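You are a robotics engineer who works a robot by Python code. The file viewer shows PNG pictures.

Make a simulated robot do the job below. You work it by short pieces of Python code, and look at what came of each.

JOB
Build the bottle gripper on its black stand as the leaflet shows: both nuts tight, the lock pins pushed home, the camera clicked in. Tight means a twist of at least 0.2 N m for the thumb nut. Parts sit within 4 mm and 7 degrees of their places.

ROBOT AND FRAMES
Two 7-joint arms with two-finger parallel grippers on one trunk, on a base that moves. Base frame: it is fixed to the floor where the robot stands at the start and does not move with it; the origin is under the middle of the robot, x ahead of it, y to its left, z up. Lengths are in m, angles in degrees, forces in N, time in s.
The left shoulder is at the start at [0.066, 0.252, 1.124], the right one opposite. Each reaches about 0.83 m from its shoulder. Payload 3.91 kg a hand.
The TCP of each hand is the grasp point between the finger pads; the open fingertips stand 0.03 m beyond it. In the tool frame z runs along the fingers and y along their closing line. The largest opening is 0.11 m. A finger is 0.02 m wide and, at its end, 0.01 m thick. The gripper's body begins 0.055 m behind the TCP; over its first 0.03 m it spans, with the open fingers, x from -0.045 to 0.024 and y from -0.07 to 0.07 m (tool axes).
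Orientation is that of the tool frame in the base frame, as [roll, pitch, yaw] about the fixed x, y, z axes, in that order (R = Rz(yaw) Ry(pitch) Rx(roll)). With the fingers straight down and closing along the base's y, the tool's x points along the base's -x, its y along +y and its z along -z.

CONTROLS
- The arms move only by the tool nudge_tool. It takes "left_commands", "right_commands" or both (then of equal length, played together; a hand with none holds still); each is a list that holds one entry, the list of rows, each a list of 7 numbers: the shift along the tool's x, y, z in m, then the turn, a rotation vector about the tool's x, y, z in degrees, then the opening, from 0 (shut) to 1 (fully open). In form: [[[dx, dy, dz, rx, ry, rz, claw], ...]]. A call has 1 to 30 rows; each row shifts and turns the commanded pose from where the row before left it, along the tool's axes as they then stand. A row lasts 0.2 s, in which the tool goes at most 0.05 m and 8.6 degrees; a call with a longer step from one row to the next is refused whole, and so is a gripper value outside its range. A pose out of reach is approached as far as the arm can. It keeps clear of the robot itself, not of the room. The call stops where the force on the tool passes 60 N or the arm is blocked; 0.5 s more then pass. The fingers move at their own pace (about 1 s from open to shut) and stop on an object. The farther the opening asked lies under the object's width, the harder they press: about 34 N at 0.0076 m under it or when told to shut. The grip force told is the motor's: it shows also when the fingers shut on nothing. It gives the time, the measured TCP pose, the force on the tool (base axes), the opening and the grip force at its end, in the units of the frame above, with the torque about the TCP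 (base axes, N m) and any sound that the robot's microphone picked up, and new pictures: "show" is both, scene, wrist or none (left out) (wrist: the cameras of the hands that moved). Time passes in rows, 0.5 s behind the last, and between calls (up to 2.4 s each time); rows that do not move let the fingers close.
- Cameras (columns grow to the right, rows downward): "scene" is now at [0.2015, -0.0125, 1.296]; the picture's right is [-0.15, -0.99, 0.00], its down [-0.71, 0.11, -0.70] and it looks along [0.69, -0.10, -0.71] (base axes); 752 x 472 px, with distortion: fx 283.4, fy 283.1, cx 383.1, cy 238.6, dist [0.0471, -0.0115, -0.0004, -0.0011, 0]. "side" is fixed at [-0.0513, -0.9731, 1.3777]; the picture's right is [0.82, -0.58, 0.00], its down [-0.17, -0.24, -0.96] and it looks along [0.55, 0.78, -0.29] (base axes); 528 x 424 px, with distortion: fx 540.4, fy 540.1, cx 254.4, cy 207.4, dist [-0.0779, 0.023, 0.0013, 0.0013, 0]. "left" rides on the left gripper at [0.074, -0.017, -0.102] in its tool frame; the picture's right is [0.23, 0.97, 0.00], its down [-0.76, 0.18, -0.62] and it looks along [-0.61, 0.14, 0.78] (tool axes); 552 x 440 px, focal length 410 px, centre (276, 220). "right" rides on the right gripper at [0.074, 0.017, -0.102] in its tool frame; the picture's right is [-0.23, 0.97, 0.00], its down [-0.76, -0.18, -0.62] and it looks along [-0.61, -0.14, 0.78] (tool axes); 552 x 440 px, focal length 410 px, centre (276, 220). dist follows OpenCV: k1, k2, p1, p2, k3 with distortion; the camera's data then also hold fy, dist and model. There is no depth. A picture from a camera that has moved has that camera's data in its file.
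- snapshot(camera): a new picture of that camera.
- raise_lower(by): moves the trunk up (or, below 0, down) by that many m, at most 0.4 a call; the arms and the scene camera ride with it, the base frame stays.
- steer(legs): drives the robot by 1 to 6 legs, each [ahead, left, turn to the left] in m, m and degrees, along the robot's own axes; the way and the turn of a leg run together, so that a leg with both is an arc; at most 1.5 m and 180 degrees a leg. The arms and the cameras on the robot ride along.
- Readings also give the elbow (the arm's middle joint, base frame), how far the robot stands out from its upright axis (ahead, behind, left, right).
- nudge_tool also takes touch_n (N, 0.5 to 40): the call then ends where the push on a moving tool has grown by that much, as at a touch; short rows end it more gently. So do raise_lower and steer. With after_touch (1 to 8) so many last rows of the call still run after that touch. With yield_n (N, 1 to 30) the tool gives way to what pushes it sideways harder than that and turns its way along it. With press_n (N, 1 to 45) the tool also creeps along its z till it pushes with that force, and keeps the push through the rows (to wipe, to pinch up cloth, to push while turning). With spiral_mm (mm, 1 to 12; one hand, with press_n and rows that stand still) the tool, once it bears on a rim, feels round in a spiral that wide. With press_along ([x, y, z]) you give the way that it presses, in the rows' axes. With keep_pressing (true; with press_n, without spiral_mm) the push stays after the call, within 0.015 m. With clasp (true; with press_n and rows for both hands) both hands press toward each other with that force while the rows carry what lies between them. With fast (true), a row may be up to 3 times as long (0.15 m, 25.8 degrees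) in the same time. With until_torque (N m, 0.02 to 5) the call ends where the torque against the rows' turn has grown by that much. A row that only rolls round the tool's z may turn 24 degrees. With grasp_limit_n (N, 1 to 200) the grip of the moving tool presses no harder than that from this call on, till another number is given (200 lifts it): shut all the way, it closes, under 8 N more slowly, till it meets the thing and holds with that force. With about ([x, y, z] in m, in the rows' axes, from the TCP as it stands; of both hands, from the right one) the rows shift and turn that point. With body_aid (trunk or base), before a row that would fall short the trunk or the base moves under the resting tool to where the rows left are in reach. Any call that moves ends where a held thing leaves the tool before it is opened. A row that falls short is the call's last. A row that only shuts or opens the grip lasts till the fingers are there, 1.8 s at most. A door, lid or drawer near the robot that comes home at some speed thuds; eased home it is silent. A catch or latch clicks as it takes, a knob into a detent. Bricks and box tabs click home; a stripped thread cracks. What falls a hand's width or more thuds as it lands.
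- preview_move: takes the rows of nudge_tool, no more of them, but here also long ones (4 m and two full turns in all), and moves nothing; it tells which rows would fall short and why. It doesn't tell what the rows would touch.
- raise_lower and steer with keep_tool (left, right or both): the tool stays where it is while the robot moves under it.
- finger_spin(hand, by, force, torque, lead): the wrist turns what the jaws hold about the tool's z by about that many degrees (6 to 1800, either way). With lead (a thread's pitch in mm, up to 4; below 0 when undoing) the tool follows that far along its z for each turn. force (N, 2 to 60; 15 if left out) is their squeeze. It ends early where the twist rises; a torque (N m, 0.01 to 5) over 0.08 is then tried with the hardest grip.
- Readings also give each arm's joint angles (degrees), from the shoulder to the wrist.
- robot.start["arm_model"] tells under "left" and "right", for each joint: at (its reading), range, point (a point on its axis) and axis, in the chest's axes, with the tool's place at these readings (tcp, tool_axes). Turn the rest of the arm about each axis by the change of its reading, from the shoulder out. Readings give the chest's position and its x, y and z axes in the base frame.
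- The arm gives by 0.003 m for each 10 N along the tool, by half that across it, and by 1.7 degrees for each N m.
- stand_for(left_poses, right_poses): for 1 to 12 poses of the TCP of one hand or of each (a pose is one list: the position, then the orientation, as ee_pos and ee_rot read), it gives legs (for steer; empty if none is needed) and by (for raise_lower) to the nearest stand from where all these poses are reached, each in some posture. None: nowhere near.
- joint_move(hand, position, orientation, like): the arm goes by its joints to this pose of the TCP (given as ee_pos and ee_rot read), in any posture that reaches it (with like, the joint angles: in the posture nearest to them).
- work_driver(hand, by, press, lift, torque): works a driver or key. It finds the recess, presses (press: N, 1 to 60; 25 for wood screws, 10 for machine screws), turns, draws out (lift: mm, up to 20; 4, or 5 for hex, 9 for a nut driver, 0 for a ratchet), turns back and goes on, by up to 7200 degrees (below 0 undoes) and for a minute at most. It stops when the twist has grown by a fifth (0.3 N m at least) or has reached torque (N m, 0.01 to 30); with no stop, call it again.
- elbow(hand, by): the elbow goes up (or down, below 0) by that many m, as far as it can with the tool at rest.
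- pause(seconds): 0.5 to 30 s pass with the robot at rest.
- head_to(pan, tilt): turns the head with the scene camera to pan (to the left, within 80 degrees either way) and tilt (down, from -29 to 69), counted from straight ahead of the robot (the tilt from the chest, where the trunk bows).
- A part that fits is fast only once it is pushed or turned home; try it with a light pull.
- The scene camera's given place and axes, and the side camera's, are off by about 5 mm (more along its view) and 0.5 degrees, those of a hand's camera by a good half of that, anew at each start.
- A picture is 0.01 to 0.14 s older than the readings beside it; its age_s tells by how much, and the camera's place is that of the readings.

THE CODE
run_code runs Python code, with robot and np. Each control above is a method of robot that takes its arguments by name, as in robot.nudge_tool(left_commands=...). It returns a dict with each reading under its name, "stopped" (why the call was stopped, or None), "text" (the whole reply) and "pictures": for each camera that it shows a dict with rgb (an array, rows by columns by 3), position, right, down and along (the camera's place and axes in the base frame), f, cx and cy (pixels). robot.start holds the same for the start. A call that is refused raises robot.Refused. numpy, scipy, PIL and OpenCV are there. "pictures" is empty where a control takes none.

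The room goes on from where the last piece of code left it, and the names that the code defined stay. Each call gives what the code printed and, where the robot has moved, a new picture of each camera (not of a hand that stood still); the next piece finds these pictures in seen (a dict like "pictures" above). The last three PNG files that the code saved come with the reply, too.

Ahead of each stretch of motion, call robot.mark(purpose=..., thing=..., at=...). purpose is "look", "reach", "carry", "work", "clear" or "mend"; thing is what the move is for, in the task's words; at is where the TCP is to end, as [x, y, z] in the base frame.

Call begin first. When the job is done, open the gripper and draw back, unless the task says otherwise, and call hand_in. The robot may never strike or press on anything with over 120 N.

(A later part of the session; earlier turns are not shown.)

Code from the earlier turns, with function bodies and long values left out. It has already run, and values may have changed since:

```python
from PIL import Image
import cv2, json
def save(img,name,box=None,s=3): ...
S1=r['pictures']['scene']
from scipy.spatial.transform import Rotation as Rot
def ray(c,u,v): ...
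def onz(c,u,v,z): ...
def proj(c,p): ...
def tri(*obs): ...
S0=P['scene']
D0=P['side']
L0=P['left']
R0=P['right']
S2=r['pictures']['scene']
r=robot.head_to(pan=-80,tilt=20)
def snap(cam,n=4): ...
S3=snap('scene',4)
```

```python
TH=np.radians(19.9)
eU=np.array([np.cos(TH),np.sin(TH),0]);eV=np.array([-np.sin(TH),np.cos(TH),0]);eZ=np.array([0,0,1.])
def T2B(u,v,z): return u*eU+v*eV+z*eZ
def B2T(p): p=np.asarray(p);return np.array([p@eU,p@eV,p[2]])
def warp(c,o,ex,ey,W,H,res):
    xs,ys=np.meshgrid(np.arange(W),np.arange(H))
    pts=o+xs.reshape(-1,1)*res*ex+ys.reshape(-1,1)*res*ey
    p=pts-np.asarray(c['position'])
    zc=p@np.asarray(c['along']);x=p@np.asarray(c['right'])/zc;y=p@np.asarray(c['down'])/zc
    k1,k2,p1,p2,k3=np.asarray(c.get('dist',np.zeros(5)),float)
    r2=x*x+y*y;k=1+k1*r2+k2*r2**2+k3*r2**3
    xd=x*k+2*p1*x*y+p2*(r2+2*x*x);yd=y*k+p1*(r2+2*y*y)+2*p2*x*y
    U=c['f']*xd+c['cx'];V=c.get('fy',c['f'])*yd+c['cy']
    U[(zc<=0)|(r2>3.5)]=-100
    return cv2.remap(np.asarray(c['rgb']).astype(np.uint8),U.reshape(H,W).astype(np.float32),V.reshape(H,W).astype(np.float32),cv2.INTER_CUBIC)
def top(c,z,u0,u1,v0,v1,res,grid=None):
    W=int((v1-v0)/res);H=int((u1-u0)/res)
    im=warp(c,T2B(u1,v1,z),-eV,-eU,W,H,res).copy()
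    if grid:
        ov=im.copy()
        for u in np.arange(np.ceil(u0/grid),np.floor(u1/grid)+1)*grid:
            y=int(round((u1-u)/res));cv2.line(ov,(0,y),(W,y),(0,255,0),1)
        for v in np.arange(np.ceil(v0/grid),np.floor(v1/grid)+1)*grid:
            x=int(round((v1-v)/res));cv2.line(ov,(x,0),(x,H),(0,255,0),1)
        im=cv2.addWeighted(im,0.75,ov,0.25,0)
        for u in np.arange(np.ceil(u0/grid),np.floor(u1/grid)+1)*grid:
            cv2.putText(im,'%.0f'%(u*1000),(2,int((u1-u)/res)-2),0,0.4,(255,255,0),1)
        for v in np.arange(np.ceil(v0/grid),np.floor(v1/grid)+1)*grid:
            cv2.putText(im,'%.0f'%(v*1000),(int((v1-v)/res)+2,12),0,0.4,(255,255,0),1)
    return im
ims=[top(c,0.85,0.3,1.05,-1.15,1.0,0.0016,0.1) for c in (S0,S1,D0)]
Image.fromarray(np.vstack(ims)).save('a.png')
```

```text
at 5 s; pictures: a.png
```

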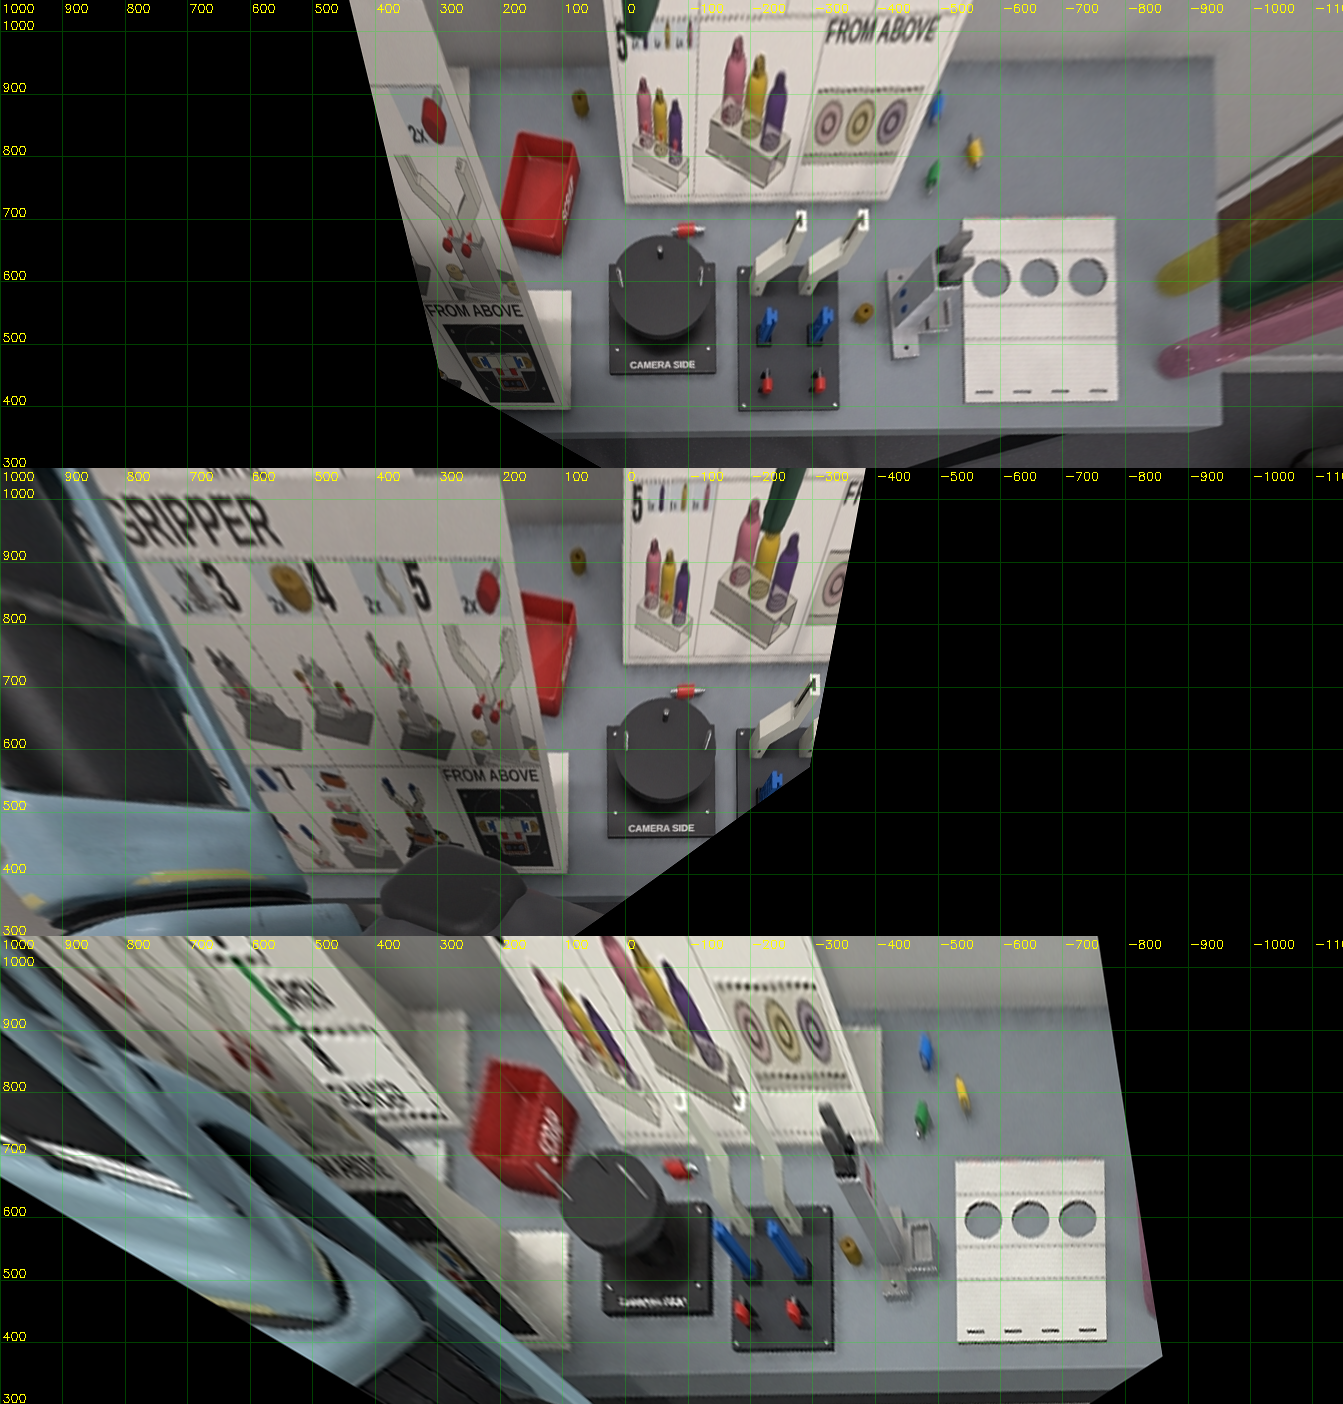

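```python
def onv(c,px,py,v):
    o,d=ray(c,px,py); return B2T(o+d*(v-o@eV)/(d@eV))
def onu(c,px,py,u):
    o,d=ray(c,px,py); return B2T(o+d*(u-o@eU)/(d@eU))
def triT(*o):
    p,e=tri(*o);return B2T(p).round(4),e
print('leaflet BR',triT((S0,199,416),(S1,421,399),(D0,100,272)))
print('leaflet TR',onv(S0,66,201,0.09),onv(S1,486,213,0.092))
print('disp TR',triT((S0,369,59),(S2,162,151),(D0,380,157)))
print('disp TL',triT((S0,162,88),(S1,586,157),(D0,241,141)))
print('disp BL',triT((S0,233,239),(S1,531,295),(D0,212,241)))
print('tenon near top',triT((S0,200+1033/4,160+120/4),(D0,60+1038/4,120+575/4),(S2,307,252)))
print('tenon far top',triT((S0,200+990/4,160+88/4),(D0,60+1064/4,120+553/4),(S2,295,250)))
print('finger top',triT((S0,200+626/4,160+191/4),(D0,60+778/4,120+481/4),(S2,192.5,313)))
print('finger top2',triT((S0,200+765/4,160+146/4),(D0,60+892/4,120+507/4),(S2,235.5,284)))
print('pad top',triT((S0,200+665/4,160+379/4),(D0,60+665/4,120+592/4),(S2,222,363)))
print('pin',triT((S0,200+757/4,160+550/4),(D0,60+574/4,120+692/4),(S2,265,398)))
save(L0,'a.png',None,2.5);save(R0,'b.png',(240,0,552,280),4)
```

```text
leaflet BR (array([0.3977, 0.0913, 0.848 ]), [0.004, 0.0062, 0.0051])
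leaflet TR [0.5486 0.09   1.1081] [0.5465 0.092  1.1168]
disp TR (array([ 0.863 , -0.4123,  1.1122]), [0.0021, 0.0007, 0.0015])
disp TL (array([0.8585, 0.0035, 1.1144]), [0.0041, 0.0074, 0.0059])
disp BL (array([0.7208, 0.0013, 0.8535]), [0.0037, 0.0078, 0.0083])
tenon near top (array([ 0.5211, -0.4359,  0.9569]), [0.0041, 0.0045, 0.0029])
tenon far top (array([ 0.5525, -0.4331,  0.9561]), [0.0054, 0.0027, 0.0032])
finger top (array([ 0.5796, -0.2366,  0.9465]), [0.0039, 0.0039, 0.0004])
finger top2 (array([ 0.5788, -0.3132,  0.9468]), [0.0035, 0.0029, 0.001])
pad top (array([ 0.4996, -0.216 ,  0.9003]), [0.0044, 0.0038, 0.0007])
pin (array([ 0.4168, -0.2181,  0.8719]), [0.0032, 0.0033, 0.0003])
at 5 s; pictures: a.png, b.png
```

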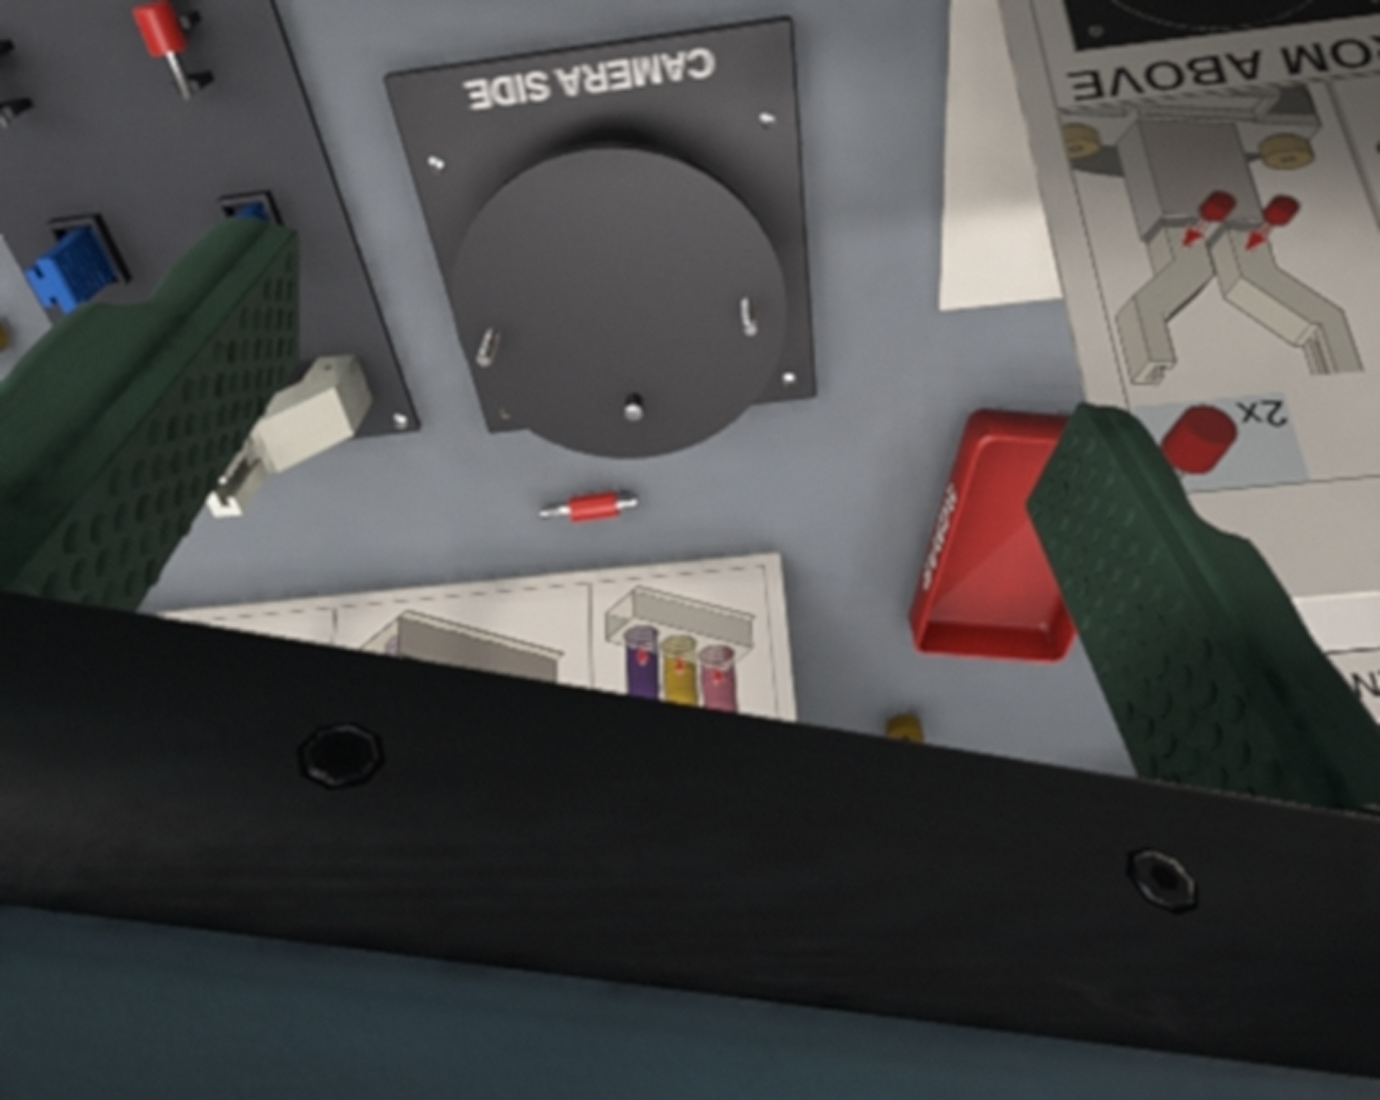

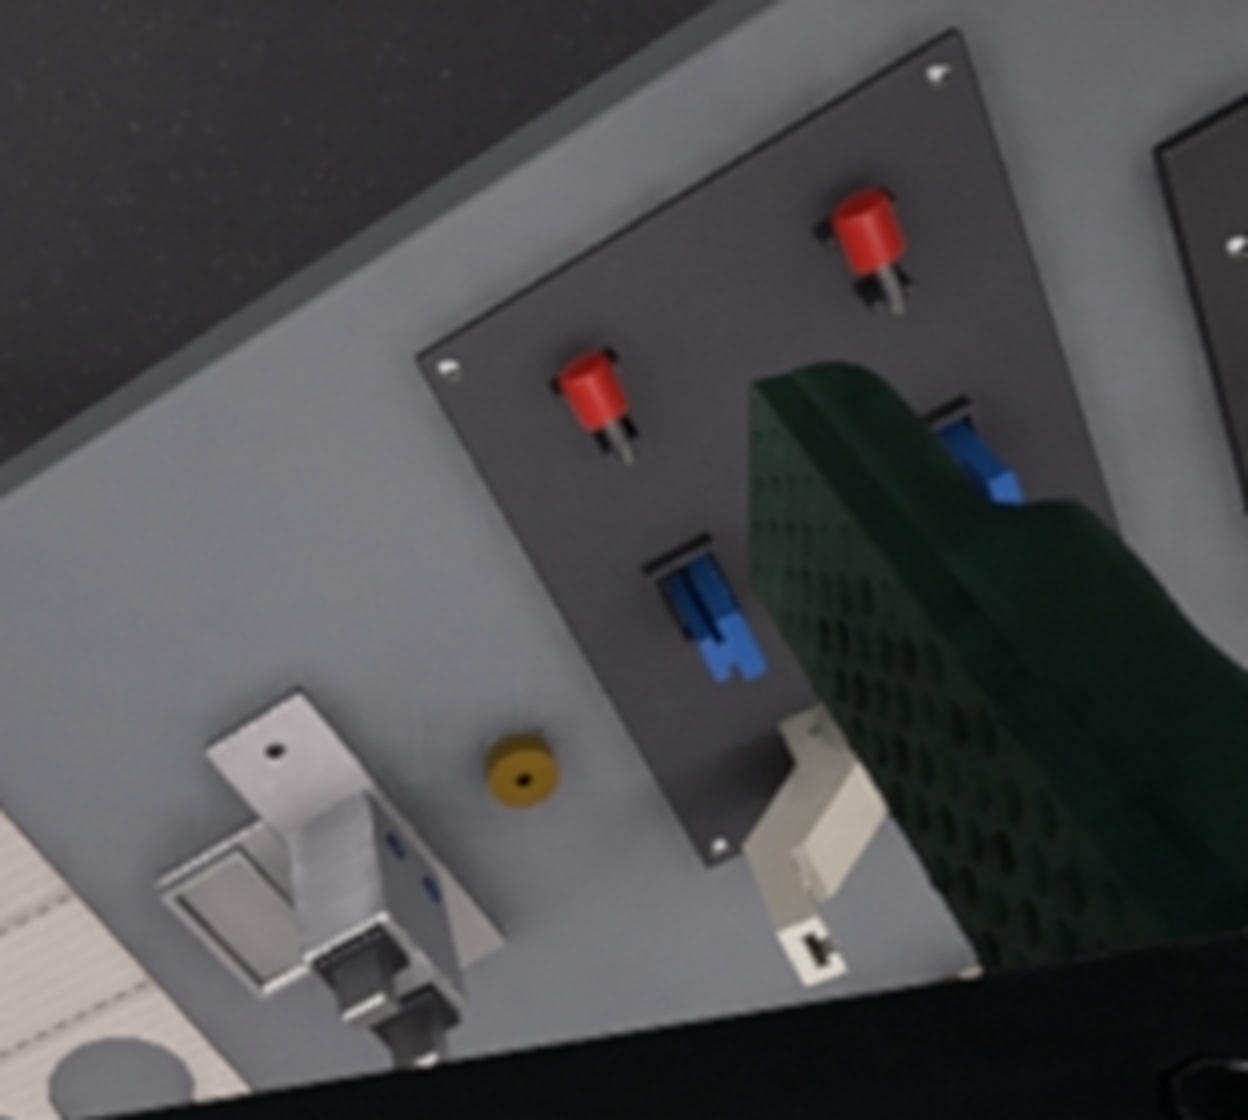

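```python
from scipy.optimize import least_squares
AM=robot.start['arm_model']
def fk(hand,q):
    m=AM[hand];R=np.eye(3);t=np.zeros(3);pts=[]
    for i in range(7):
        a=np.array(m['axis'][i]);a/=np.linalg.norm(a);p=np.array(m['point'][i])
        pts.append(R@p+t)
        Ri=Rot.from_rotvec(a*np.radians(q[i]-m['at'][i])).as_matrix()
        t=R@(p-Ri@p)+t;R=R@Ri
    return R@np.array(m['tcp'])+t,R@np.array(m['tool_axes']).T,np.array(pts)
RT=Rot.from_euler('z',TH).as_matrix()
RD=np.diag([-1.,1,-1])
def ori(yaw=0,tilt=0):
    # yaw in the table frame; tilt>0 points the fingers away from the camera side (ahead at yaw 0)
    return RT@Rot.from_euler('z',yaw,degrees=True).as_matrix()@Rot.from_euler('y',-tilt,degrees=True).as_matrix()@RD
def eul(R): return Rot.from_matrix(R).as_euler('xyz',degrees=True)
def pose(u,v,z,yaw=0,tilt=0): return [float(x) for x in list(T2B(u,v,z))+list(eul(ori(yaw,tilt)))]
print(robot.stand_for(right_poses=[pose(.537,-.435,.92,90),pose(.55,-.055,.97,0),pose(.55,.005,.94,0),pose(.417,-.218,.89,0,40),pose(.417,-.298,.89,0,40),pose(.5,-.04,1.0,0,40),pose(.55,-.01,1.13,-90)])['text'])
print(robot.stand_for(right_poses=[pose(.885,.075,.885,-90)])['text'])
print(robot.stand_for(left_poses=[pose(.885,.075,.885,-90)])['text'])
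save(S2,'a.png',(320,0,560,230),5)
save(D0,'b.png',(100,0,260,190),6)
```

```text
legs: [[0.15, 0.075, 0.0]]
by: 0.1
legs: [[0.15, 0.375, 0.0], [0.0, 0.0, 30.0]]
by: 0.0
legs: [[0.225, 0.0, 0.0]]
by: -0.1
at 5 s; pictures: scene, side, a.png, b.png
```

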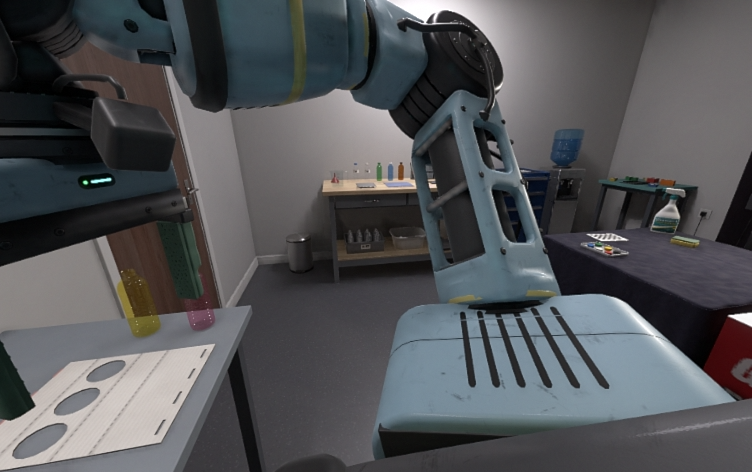

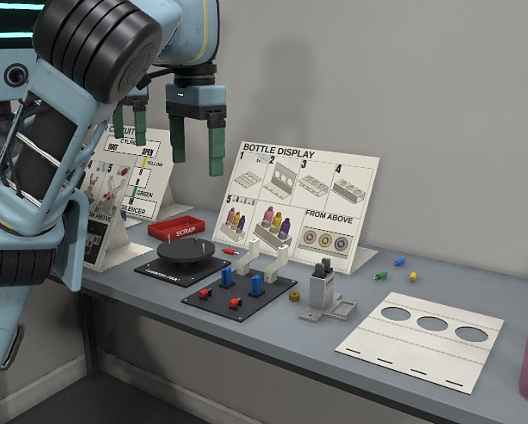

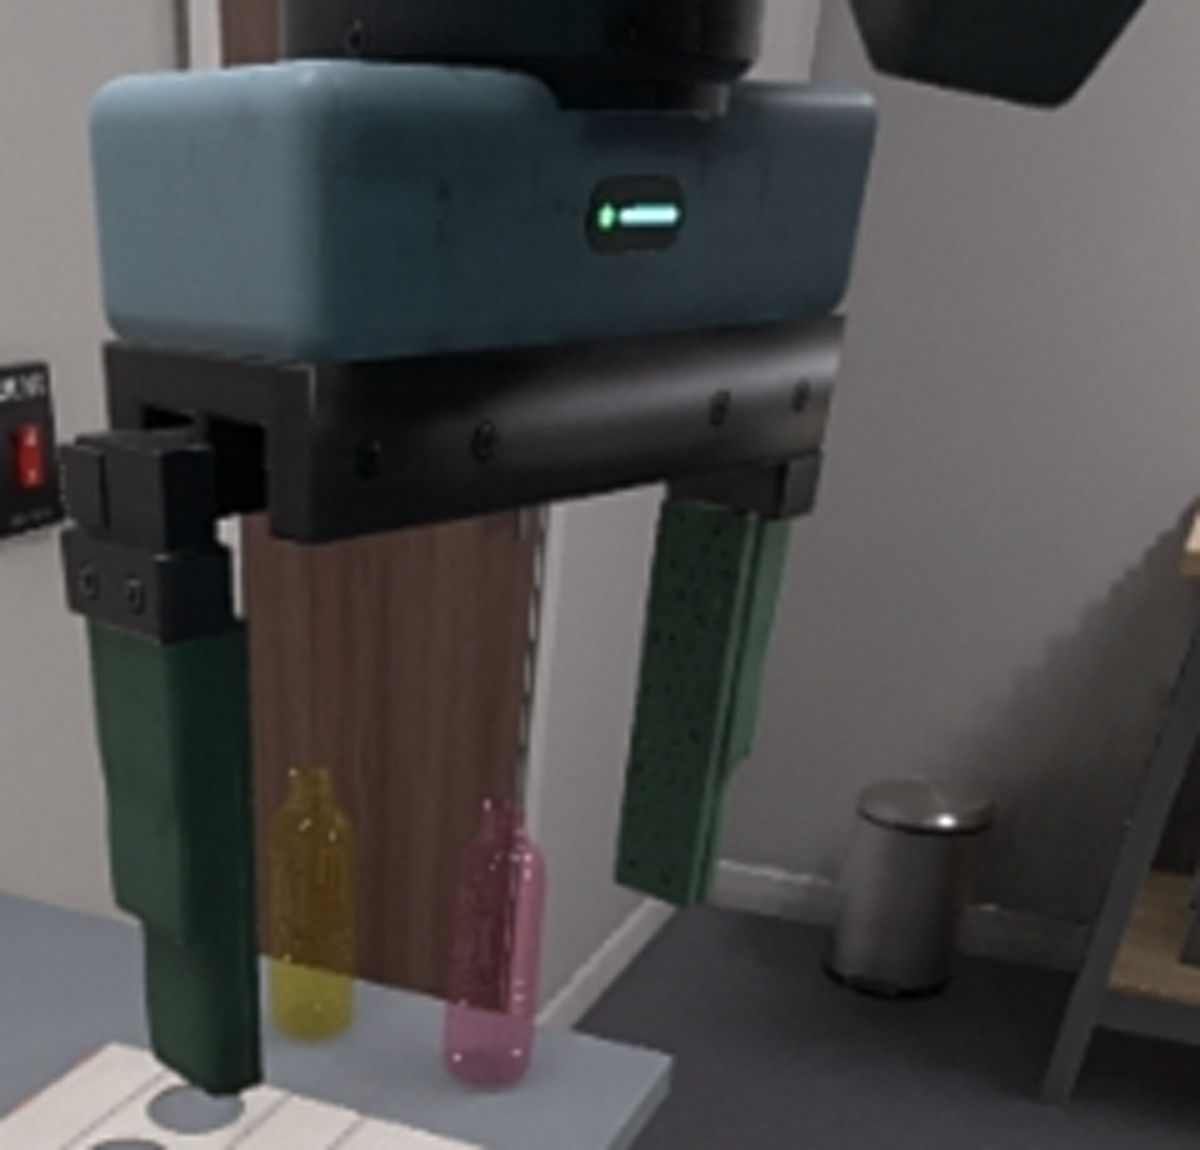

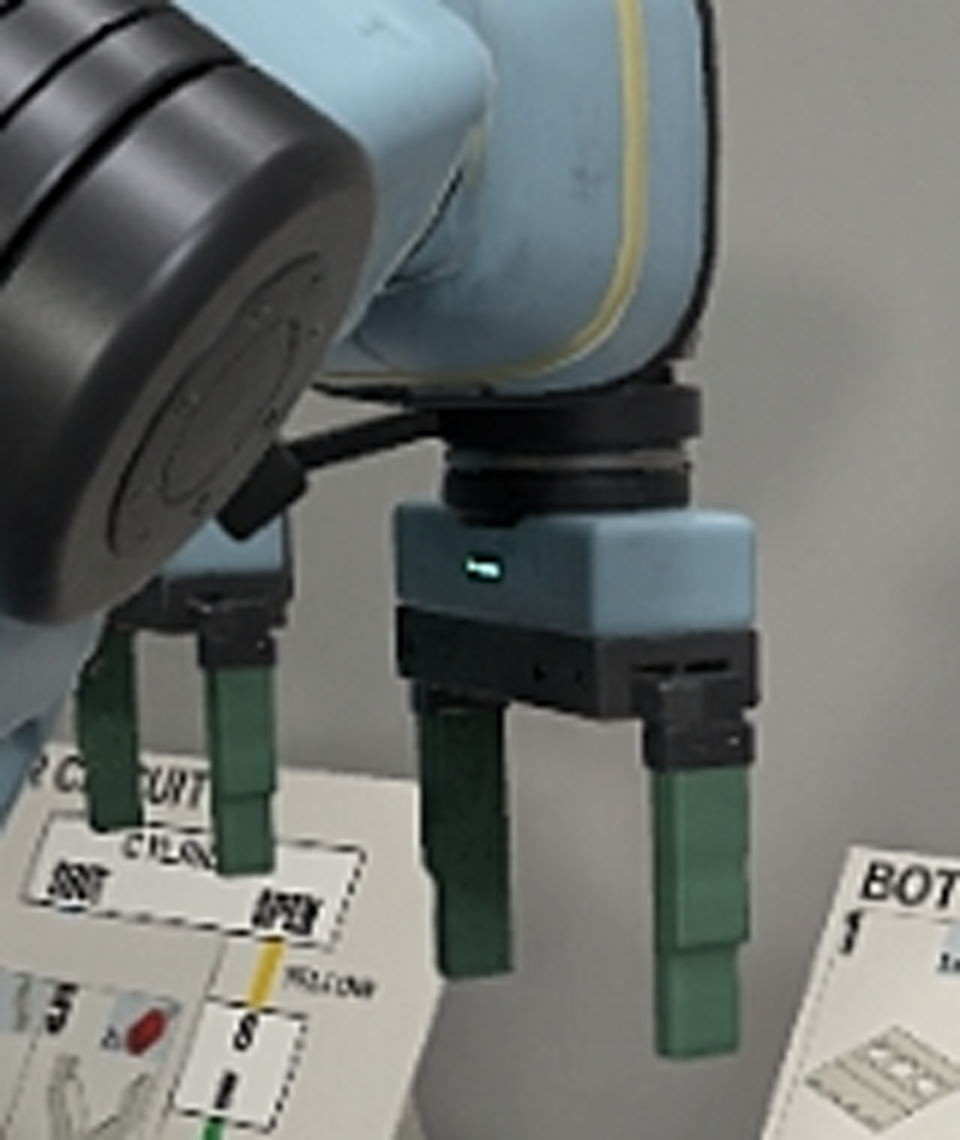

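```python
robot.mark(purpose="reach",thing="gripper body",at=[0.47,-0.07,1.31])
r=robot.steer(legs=[[0.06,0.01,20]])
print(r['robot x, y, heading'],r['stopped'])
r=robot.raise_lower(by=0.09)
robot.mark(purpose="look",thing="leaflet and camera",at=list(r['right_ee_pos']))
r=robot.head_to(pan=40,tilt=38)
print(r['text'])
S4=snap('scene',3)
save(S4,'a.png',None,2)
```

```text
[0.056, 0.0208, 19.9] None
time: 11.2
left_ee_pos: [0.3906, 0.2959, 1.2948]
left_ee_rot: [-179.9, 0.0, -159.8]
left_ft_force: [-0.3, 0.4, 0.8]
left_moment: [-0.01, 0.01, 0.0]
left_grip_width: 0.11
left_finger_force: 0.1
left_joint angles: [127.5, 31.2, -72.3, 96.7, 114.3, -115.1, 74.2]
left_elbow: [0.2092, 0.5033, 1.3438]
right_ee_pos: [0.478, -0.075, 1.3113]
right_ee_rot: [-180.0, -0.2, -160.0]
right_ft_force: [0.0, 0.1, -0.2]
right_moment: [-0.04, 0.0, -0.01]
right_grip_width: 0.1103
right_finger_force: 0.0
right_joint angles: [-3.4, 141.0, 47.8, 106.3, -39.8, 90.4, -133.2]
right_elbow: [0.3401, -0.3441, 1.4749]
trunk travel left (down, up): [-0.478, 0.036]
robot x, y, heading: [0.0562, 0.0208, 19.9]
stands out: [0.453, 0.28, 0.473, 0.524]
chest position: [0.0678, 0.0245, 1.2294]
chest axes: [[0.9051, 0.3294, -0.2691], [-0.342, 0.9397, 0.0], [0.2528, 0.092, 0.9631]]
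head pan, tilt: [39.9, 37.9]
at 11 s; pictures: scene, right, left, side, a.png
```

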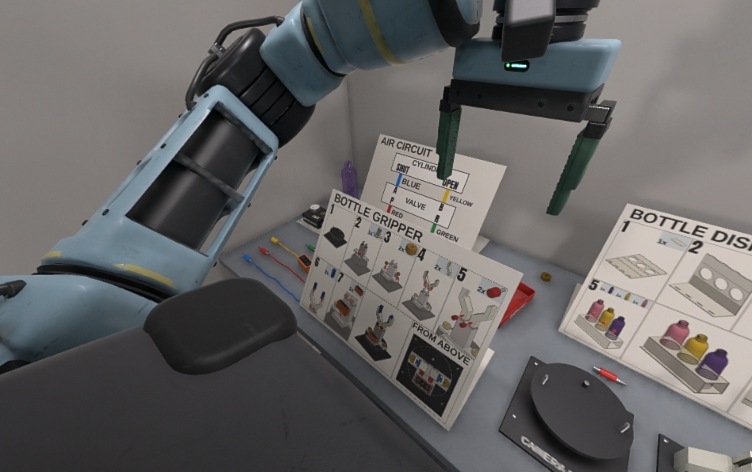

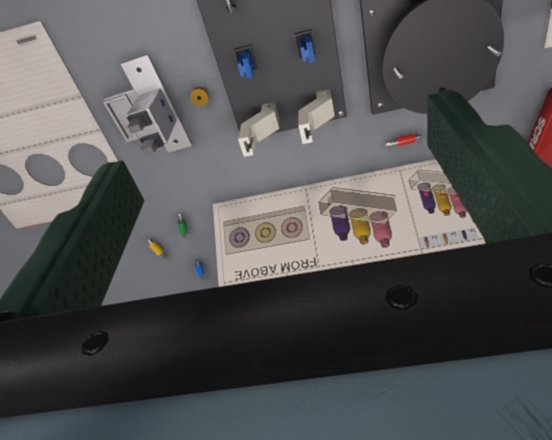

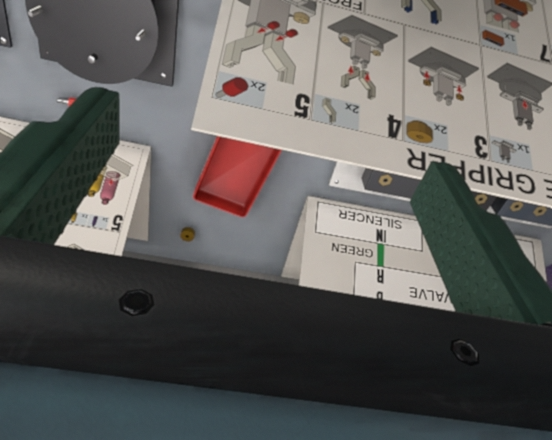

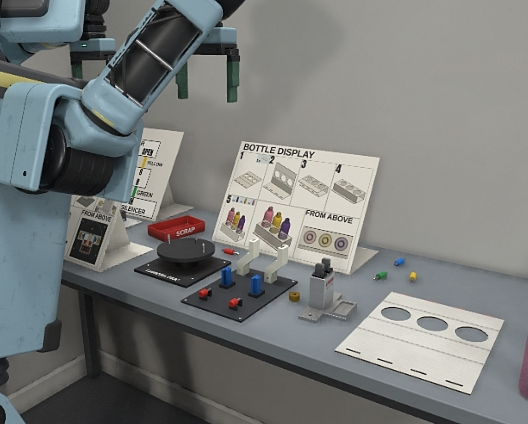

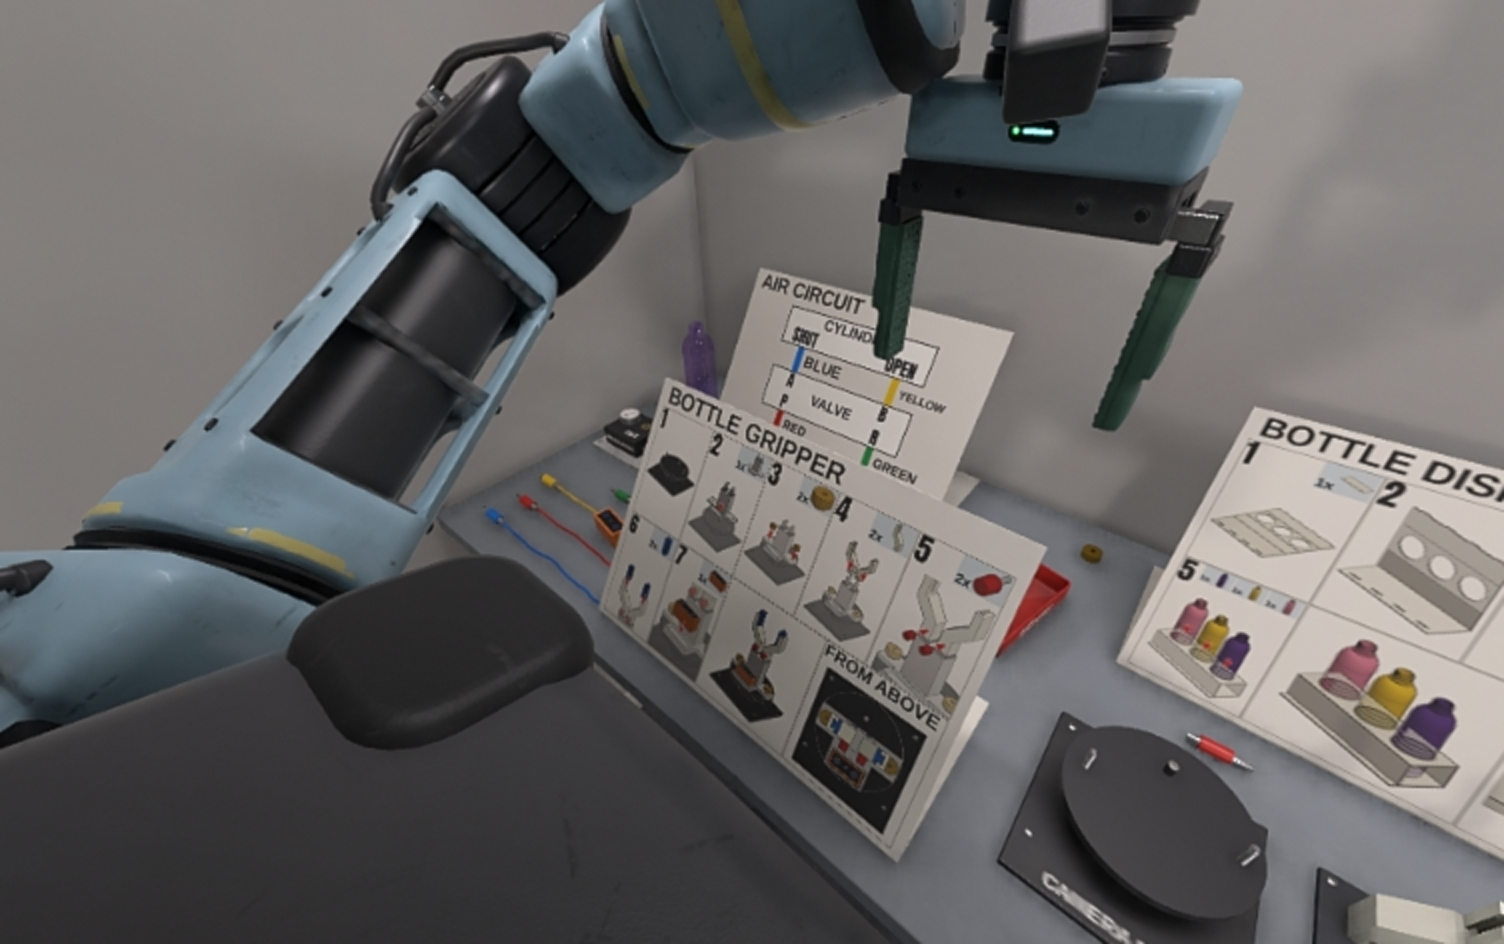

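```python
L1=snap('left',4);R1=snap('right',4);D1=snap('side',4);st=r
save(S4,'a.png',(215,190,345,320),8)
print(B2T(onz(S4,304,260,0.875)))
ey=-(T2B(0.54,0,1.113)-T2B(0.397,0,0.85));ey/=np.linalg.norm(ey)
ims=[warp(c,T2B(0.545,0.52,1.122),-eV,ey,1100,790,0.0004) for c in (S4,L1)]
Image.fromarray(np.vstack(ims)).save('b.png')
ims=[warp(c,T2B(0.545,0.24,1.122),-eV,ey,640,1260,0.00025) for c in (S0,L0)]
Image.fromarray(np.hstack(ims)).save('c.png')
```

```text
[0.499  0.6108 0.875 ]
at 11 s; pictures: a.png, b.png, c.png
```

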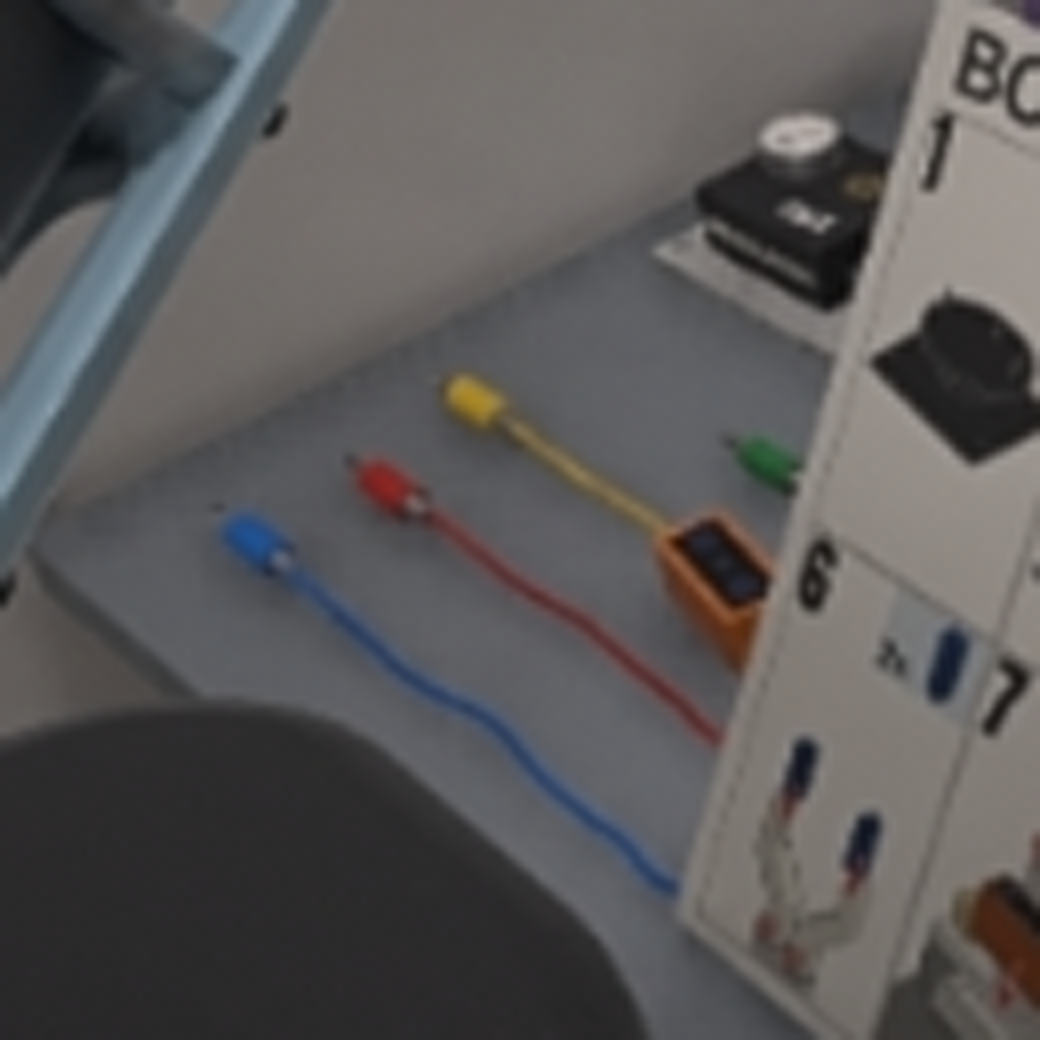

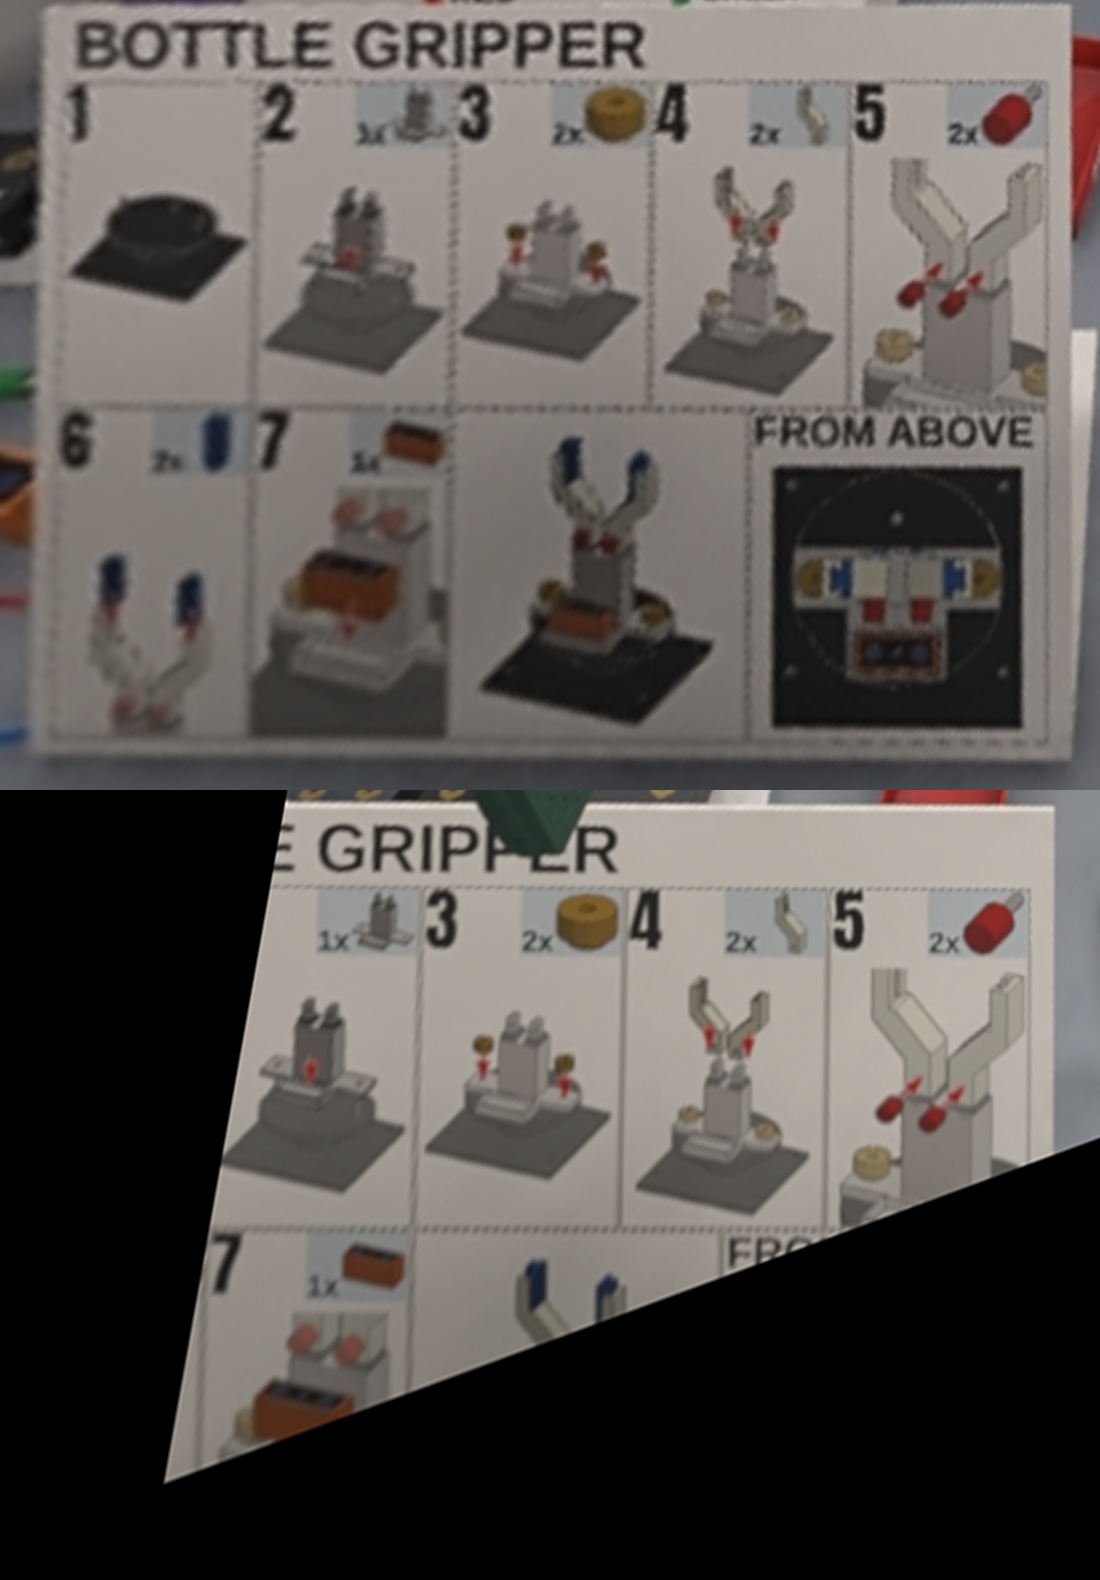

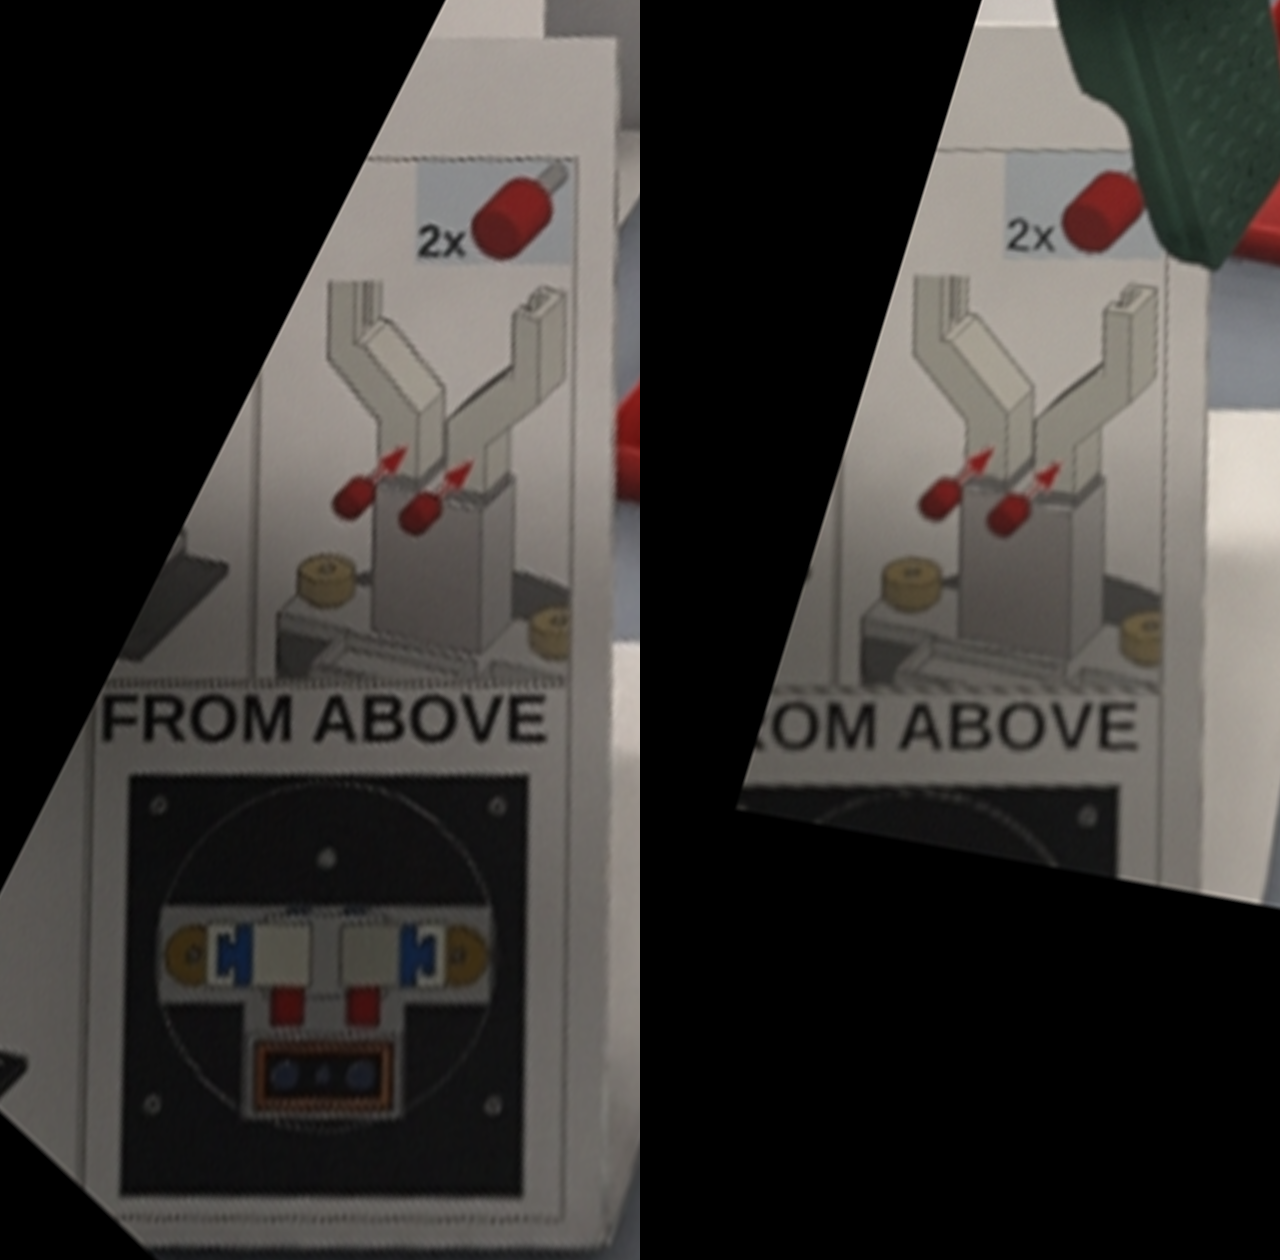

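```python
robot.mark(purpose="look",thing="gripper body and stand",at=list(r['right_ee_pos']))
r=robot.head_to(pan=-25,tilt=52);st=r
S5=snap('scene',4)
save(S5,'a.png',(230,150,550,330),4.5)
save(R1,'b.png',(90,0,520,190),3.5)
```

```text
at 13 s; pictures: scene, side, a.png, b.png
```

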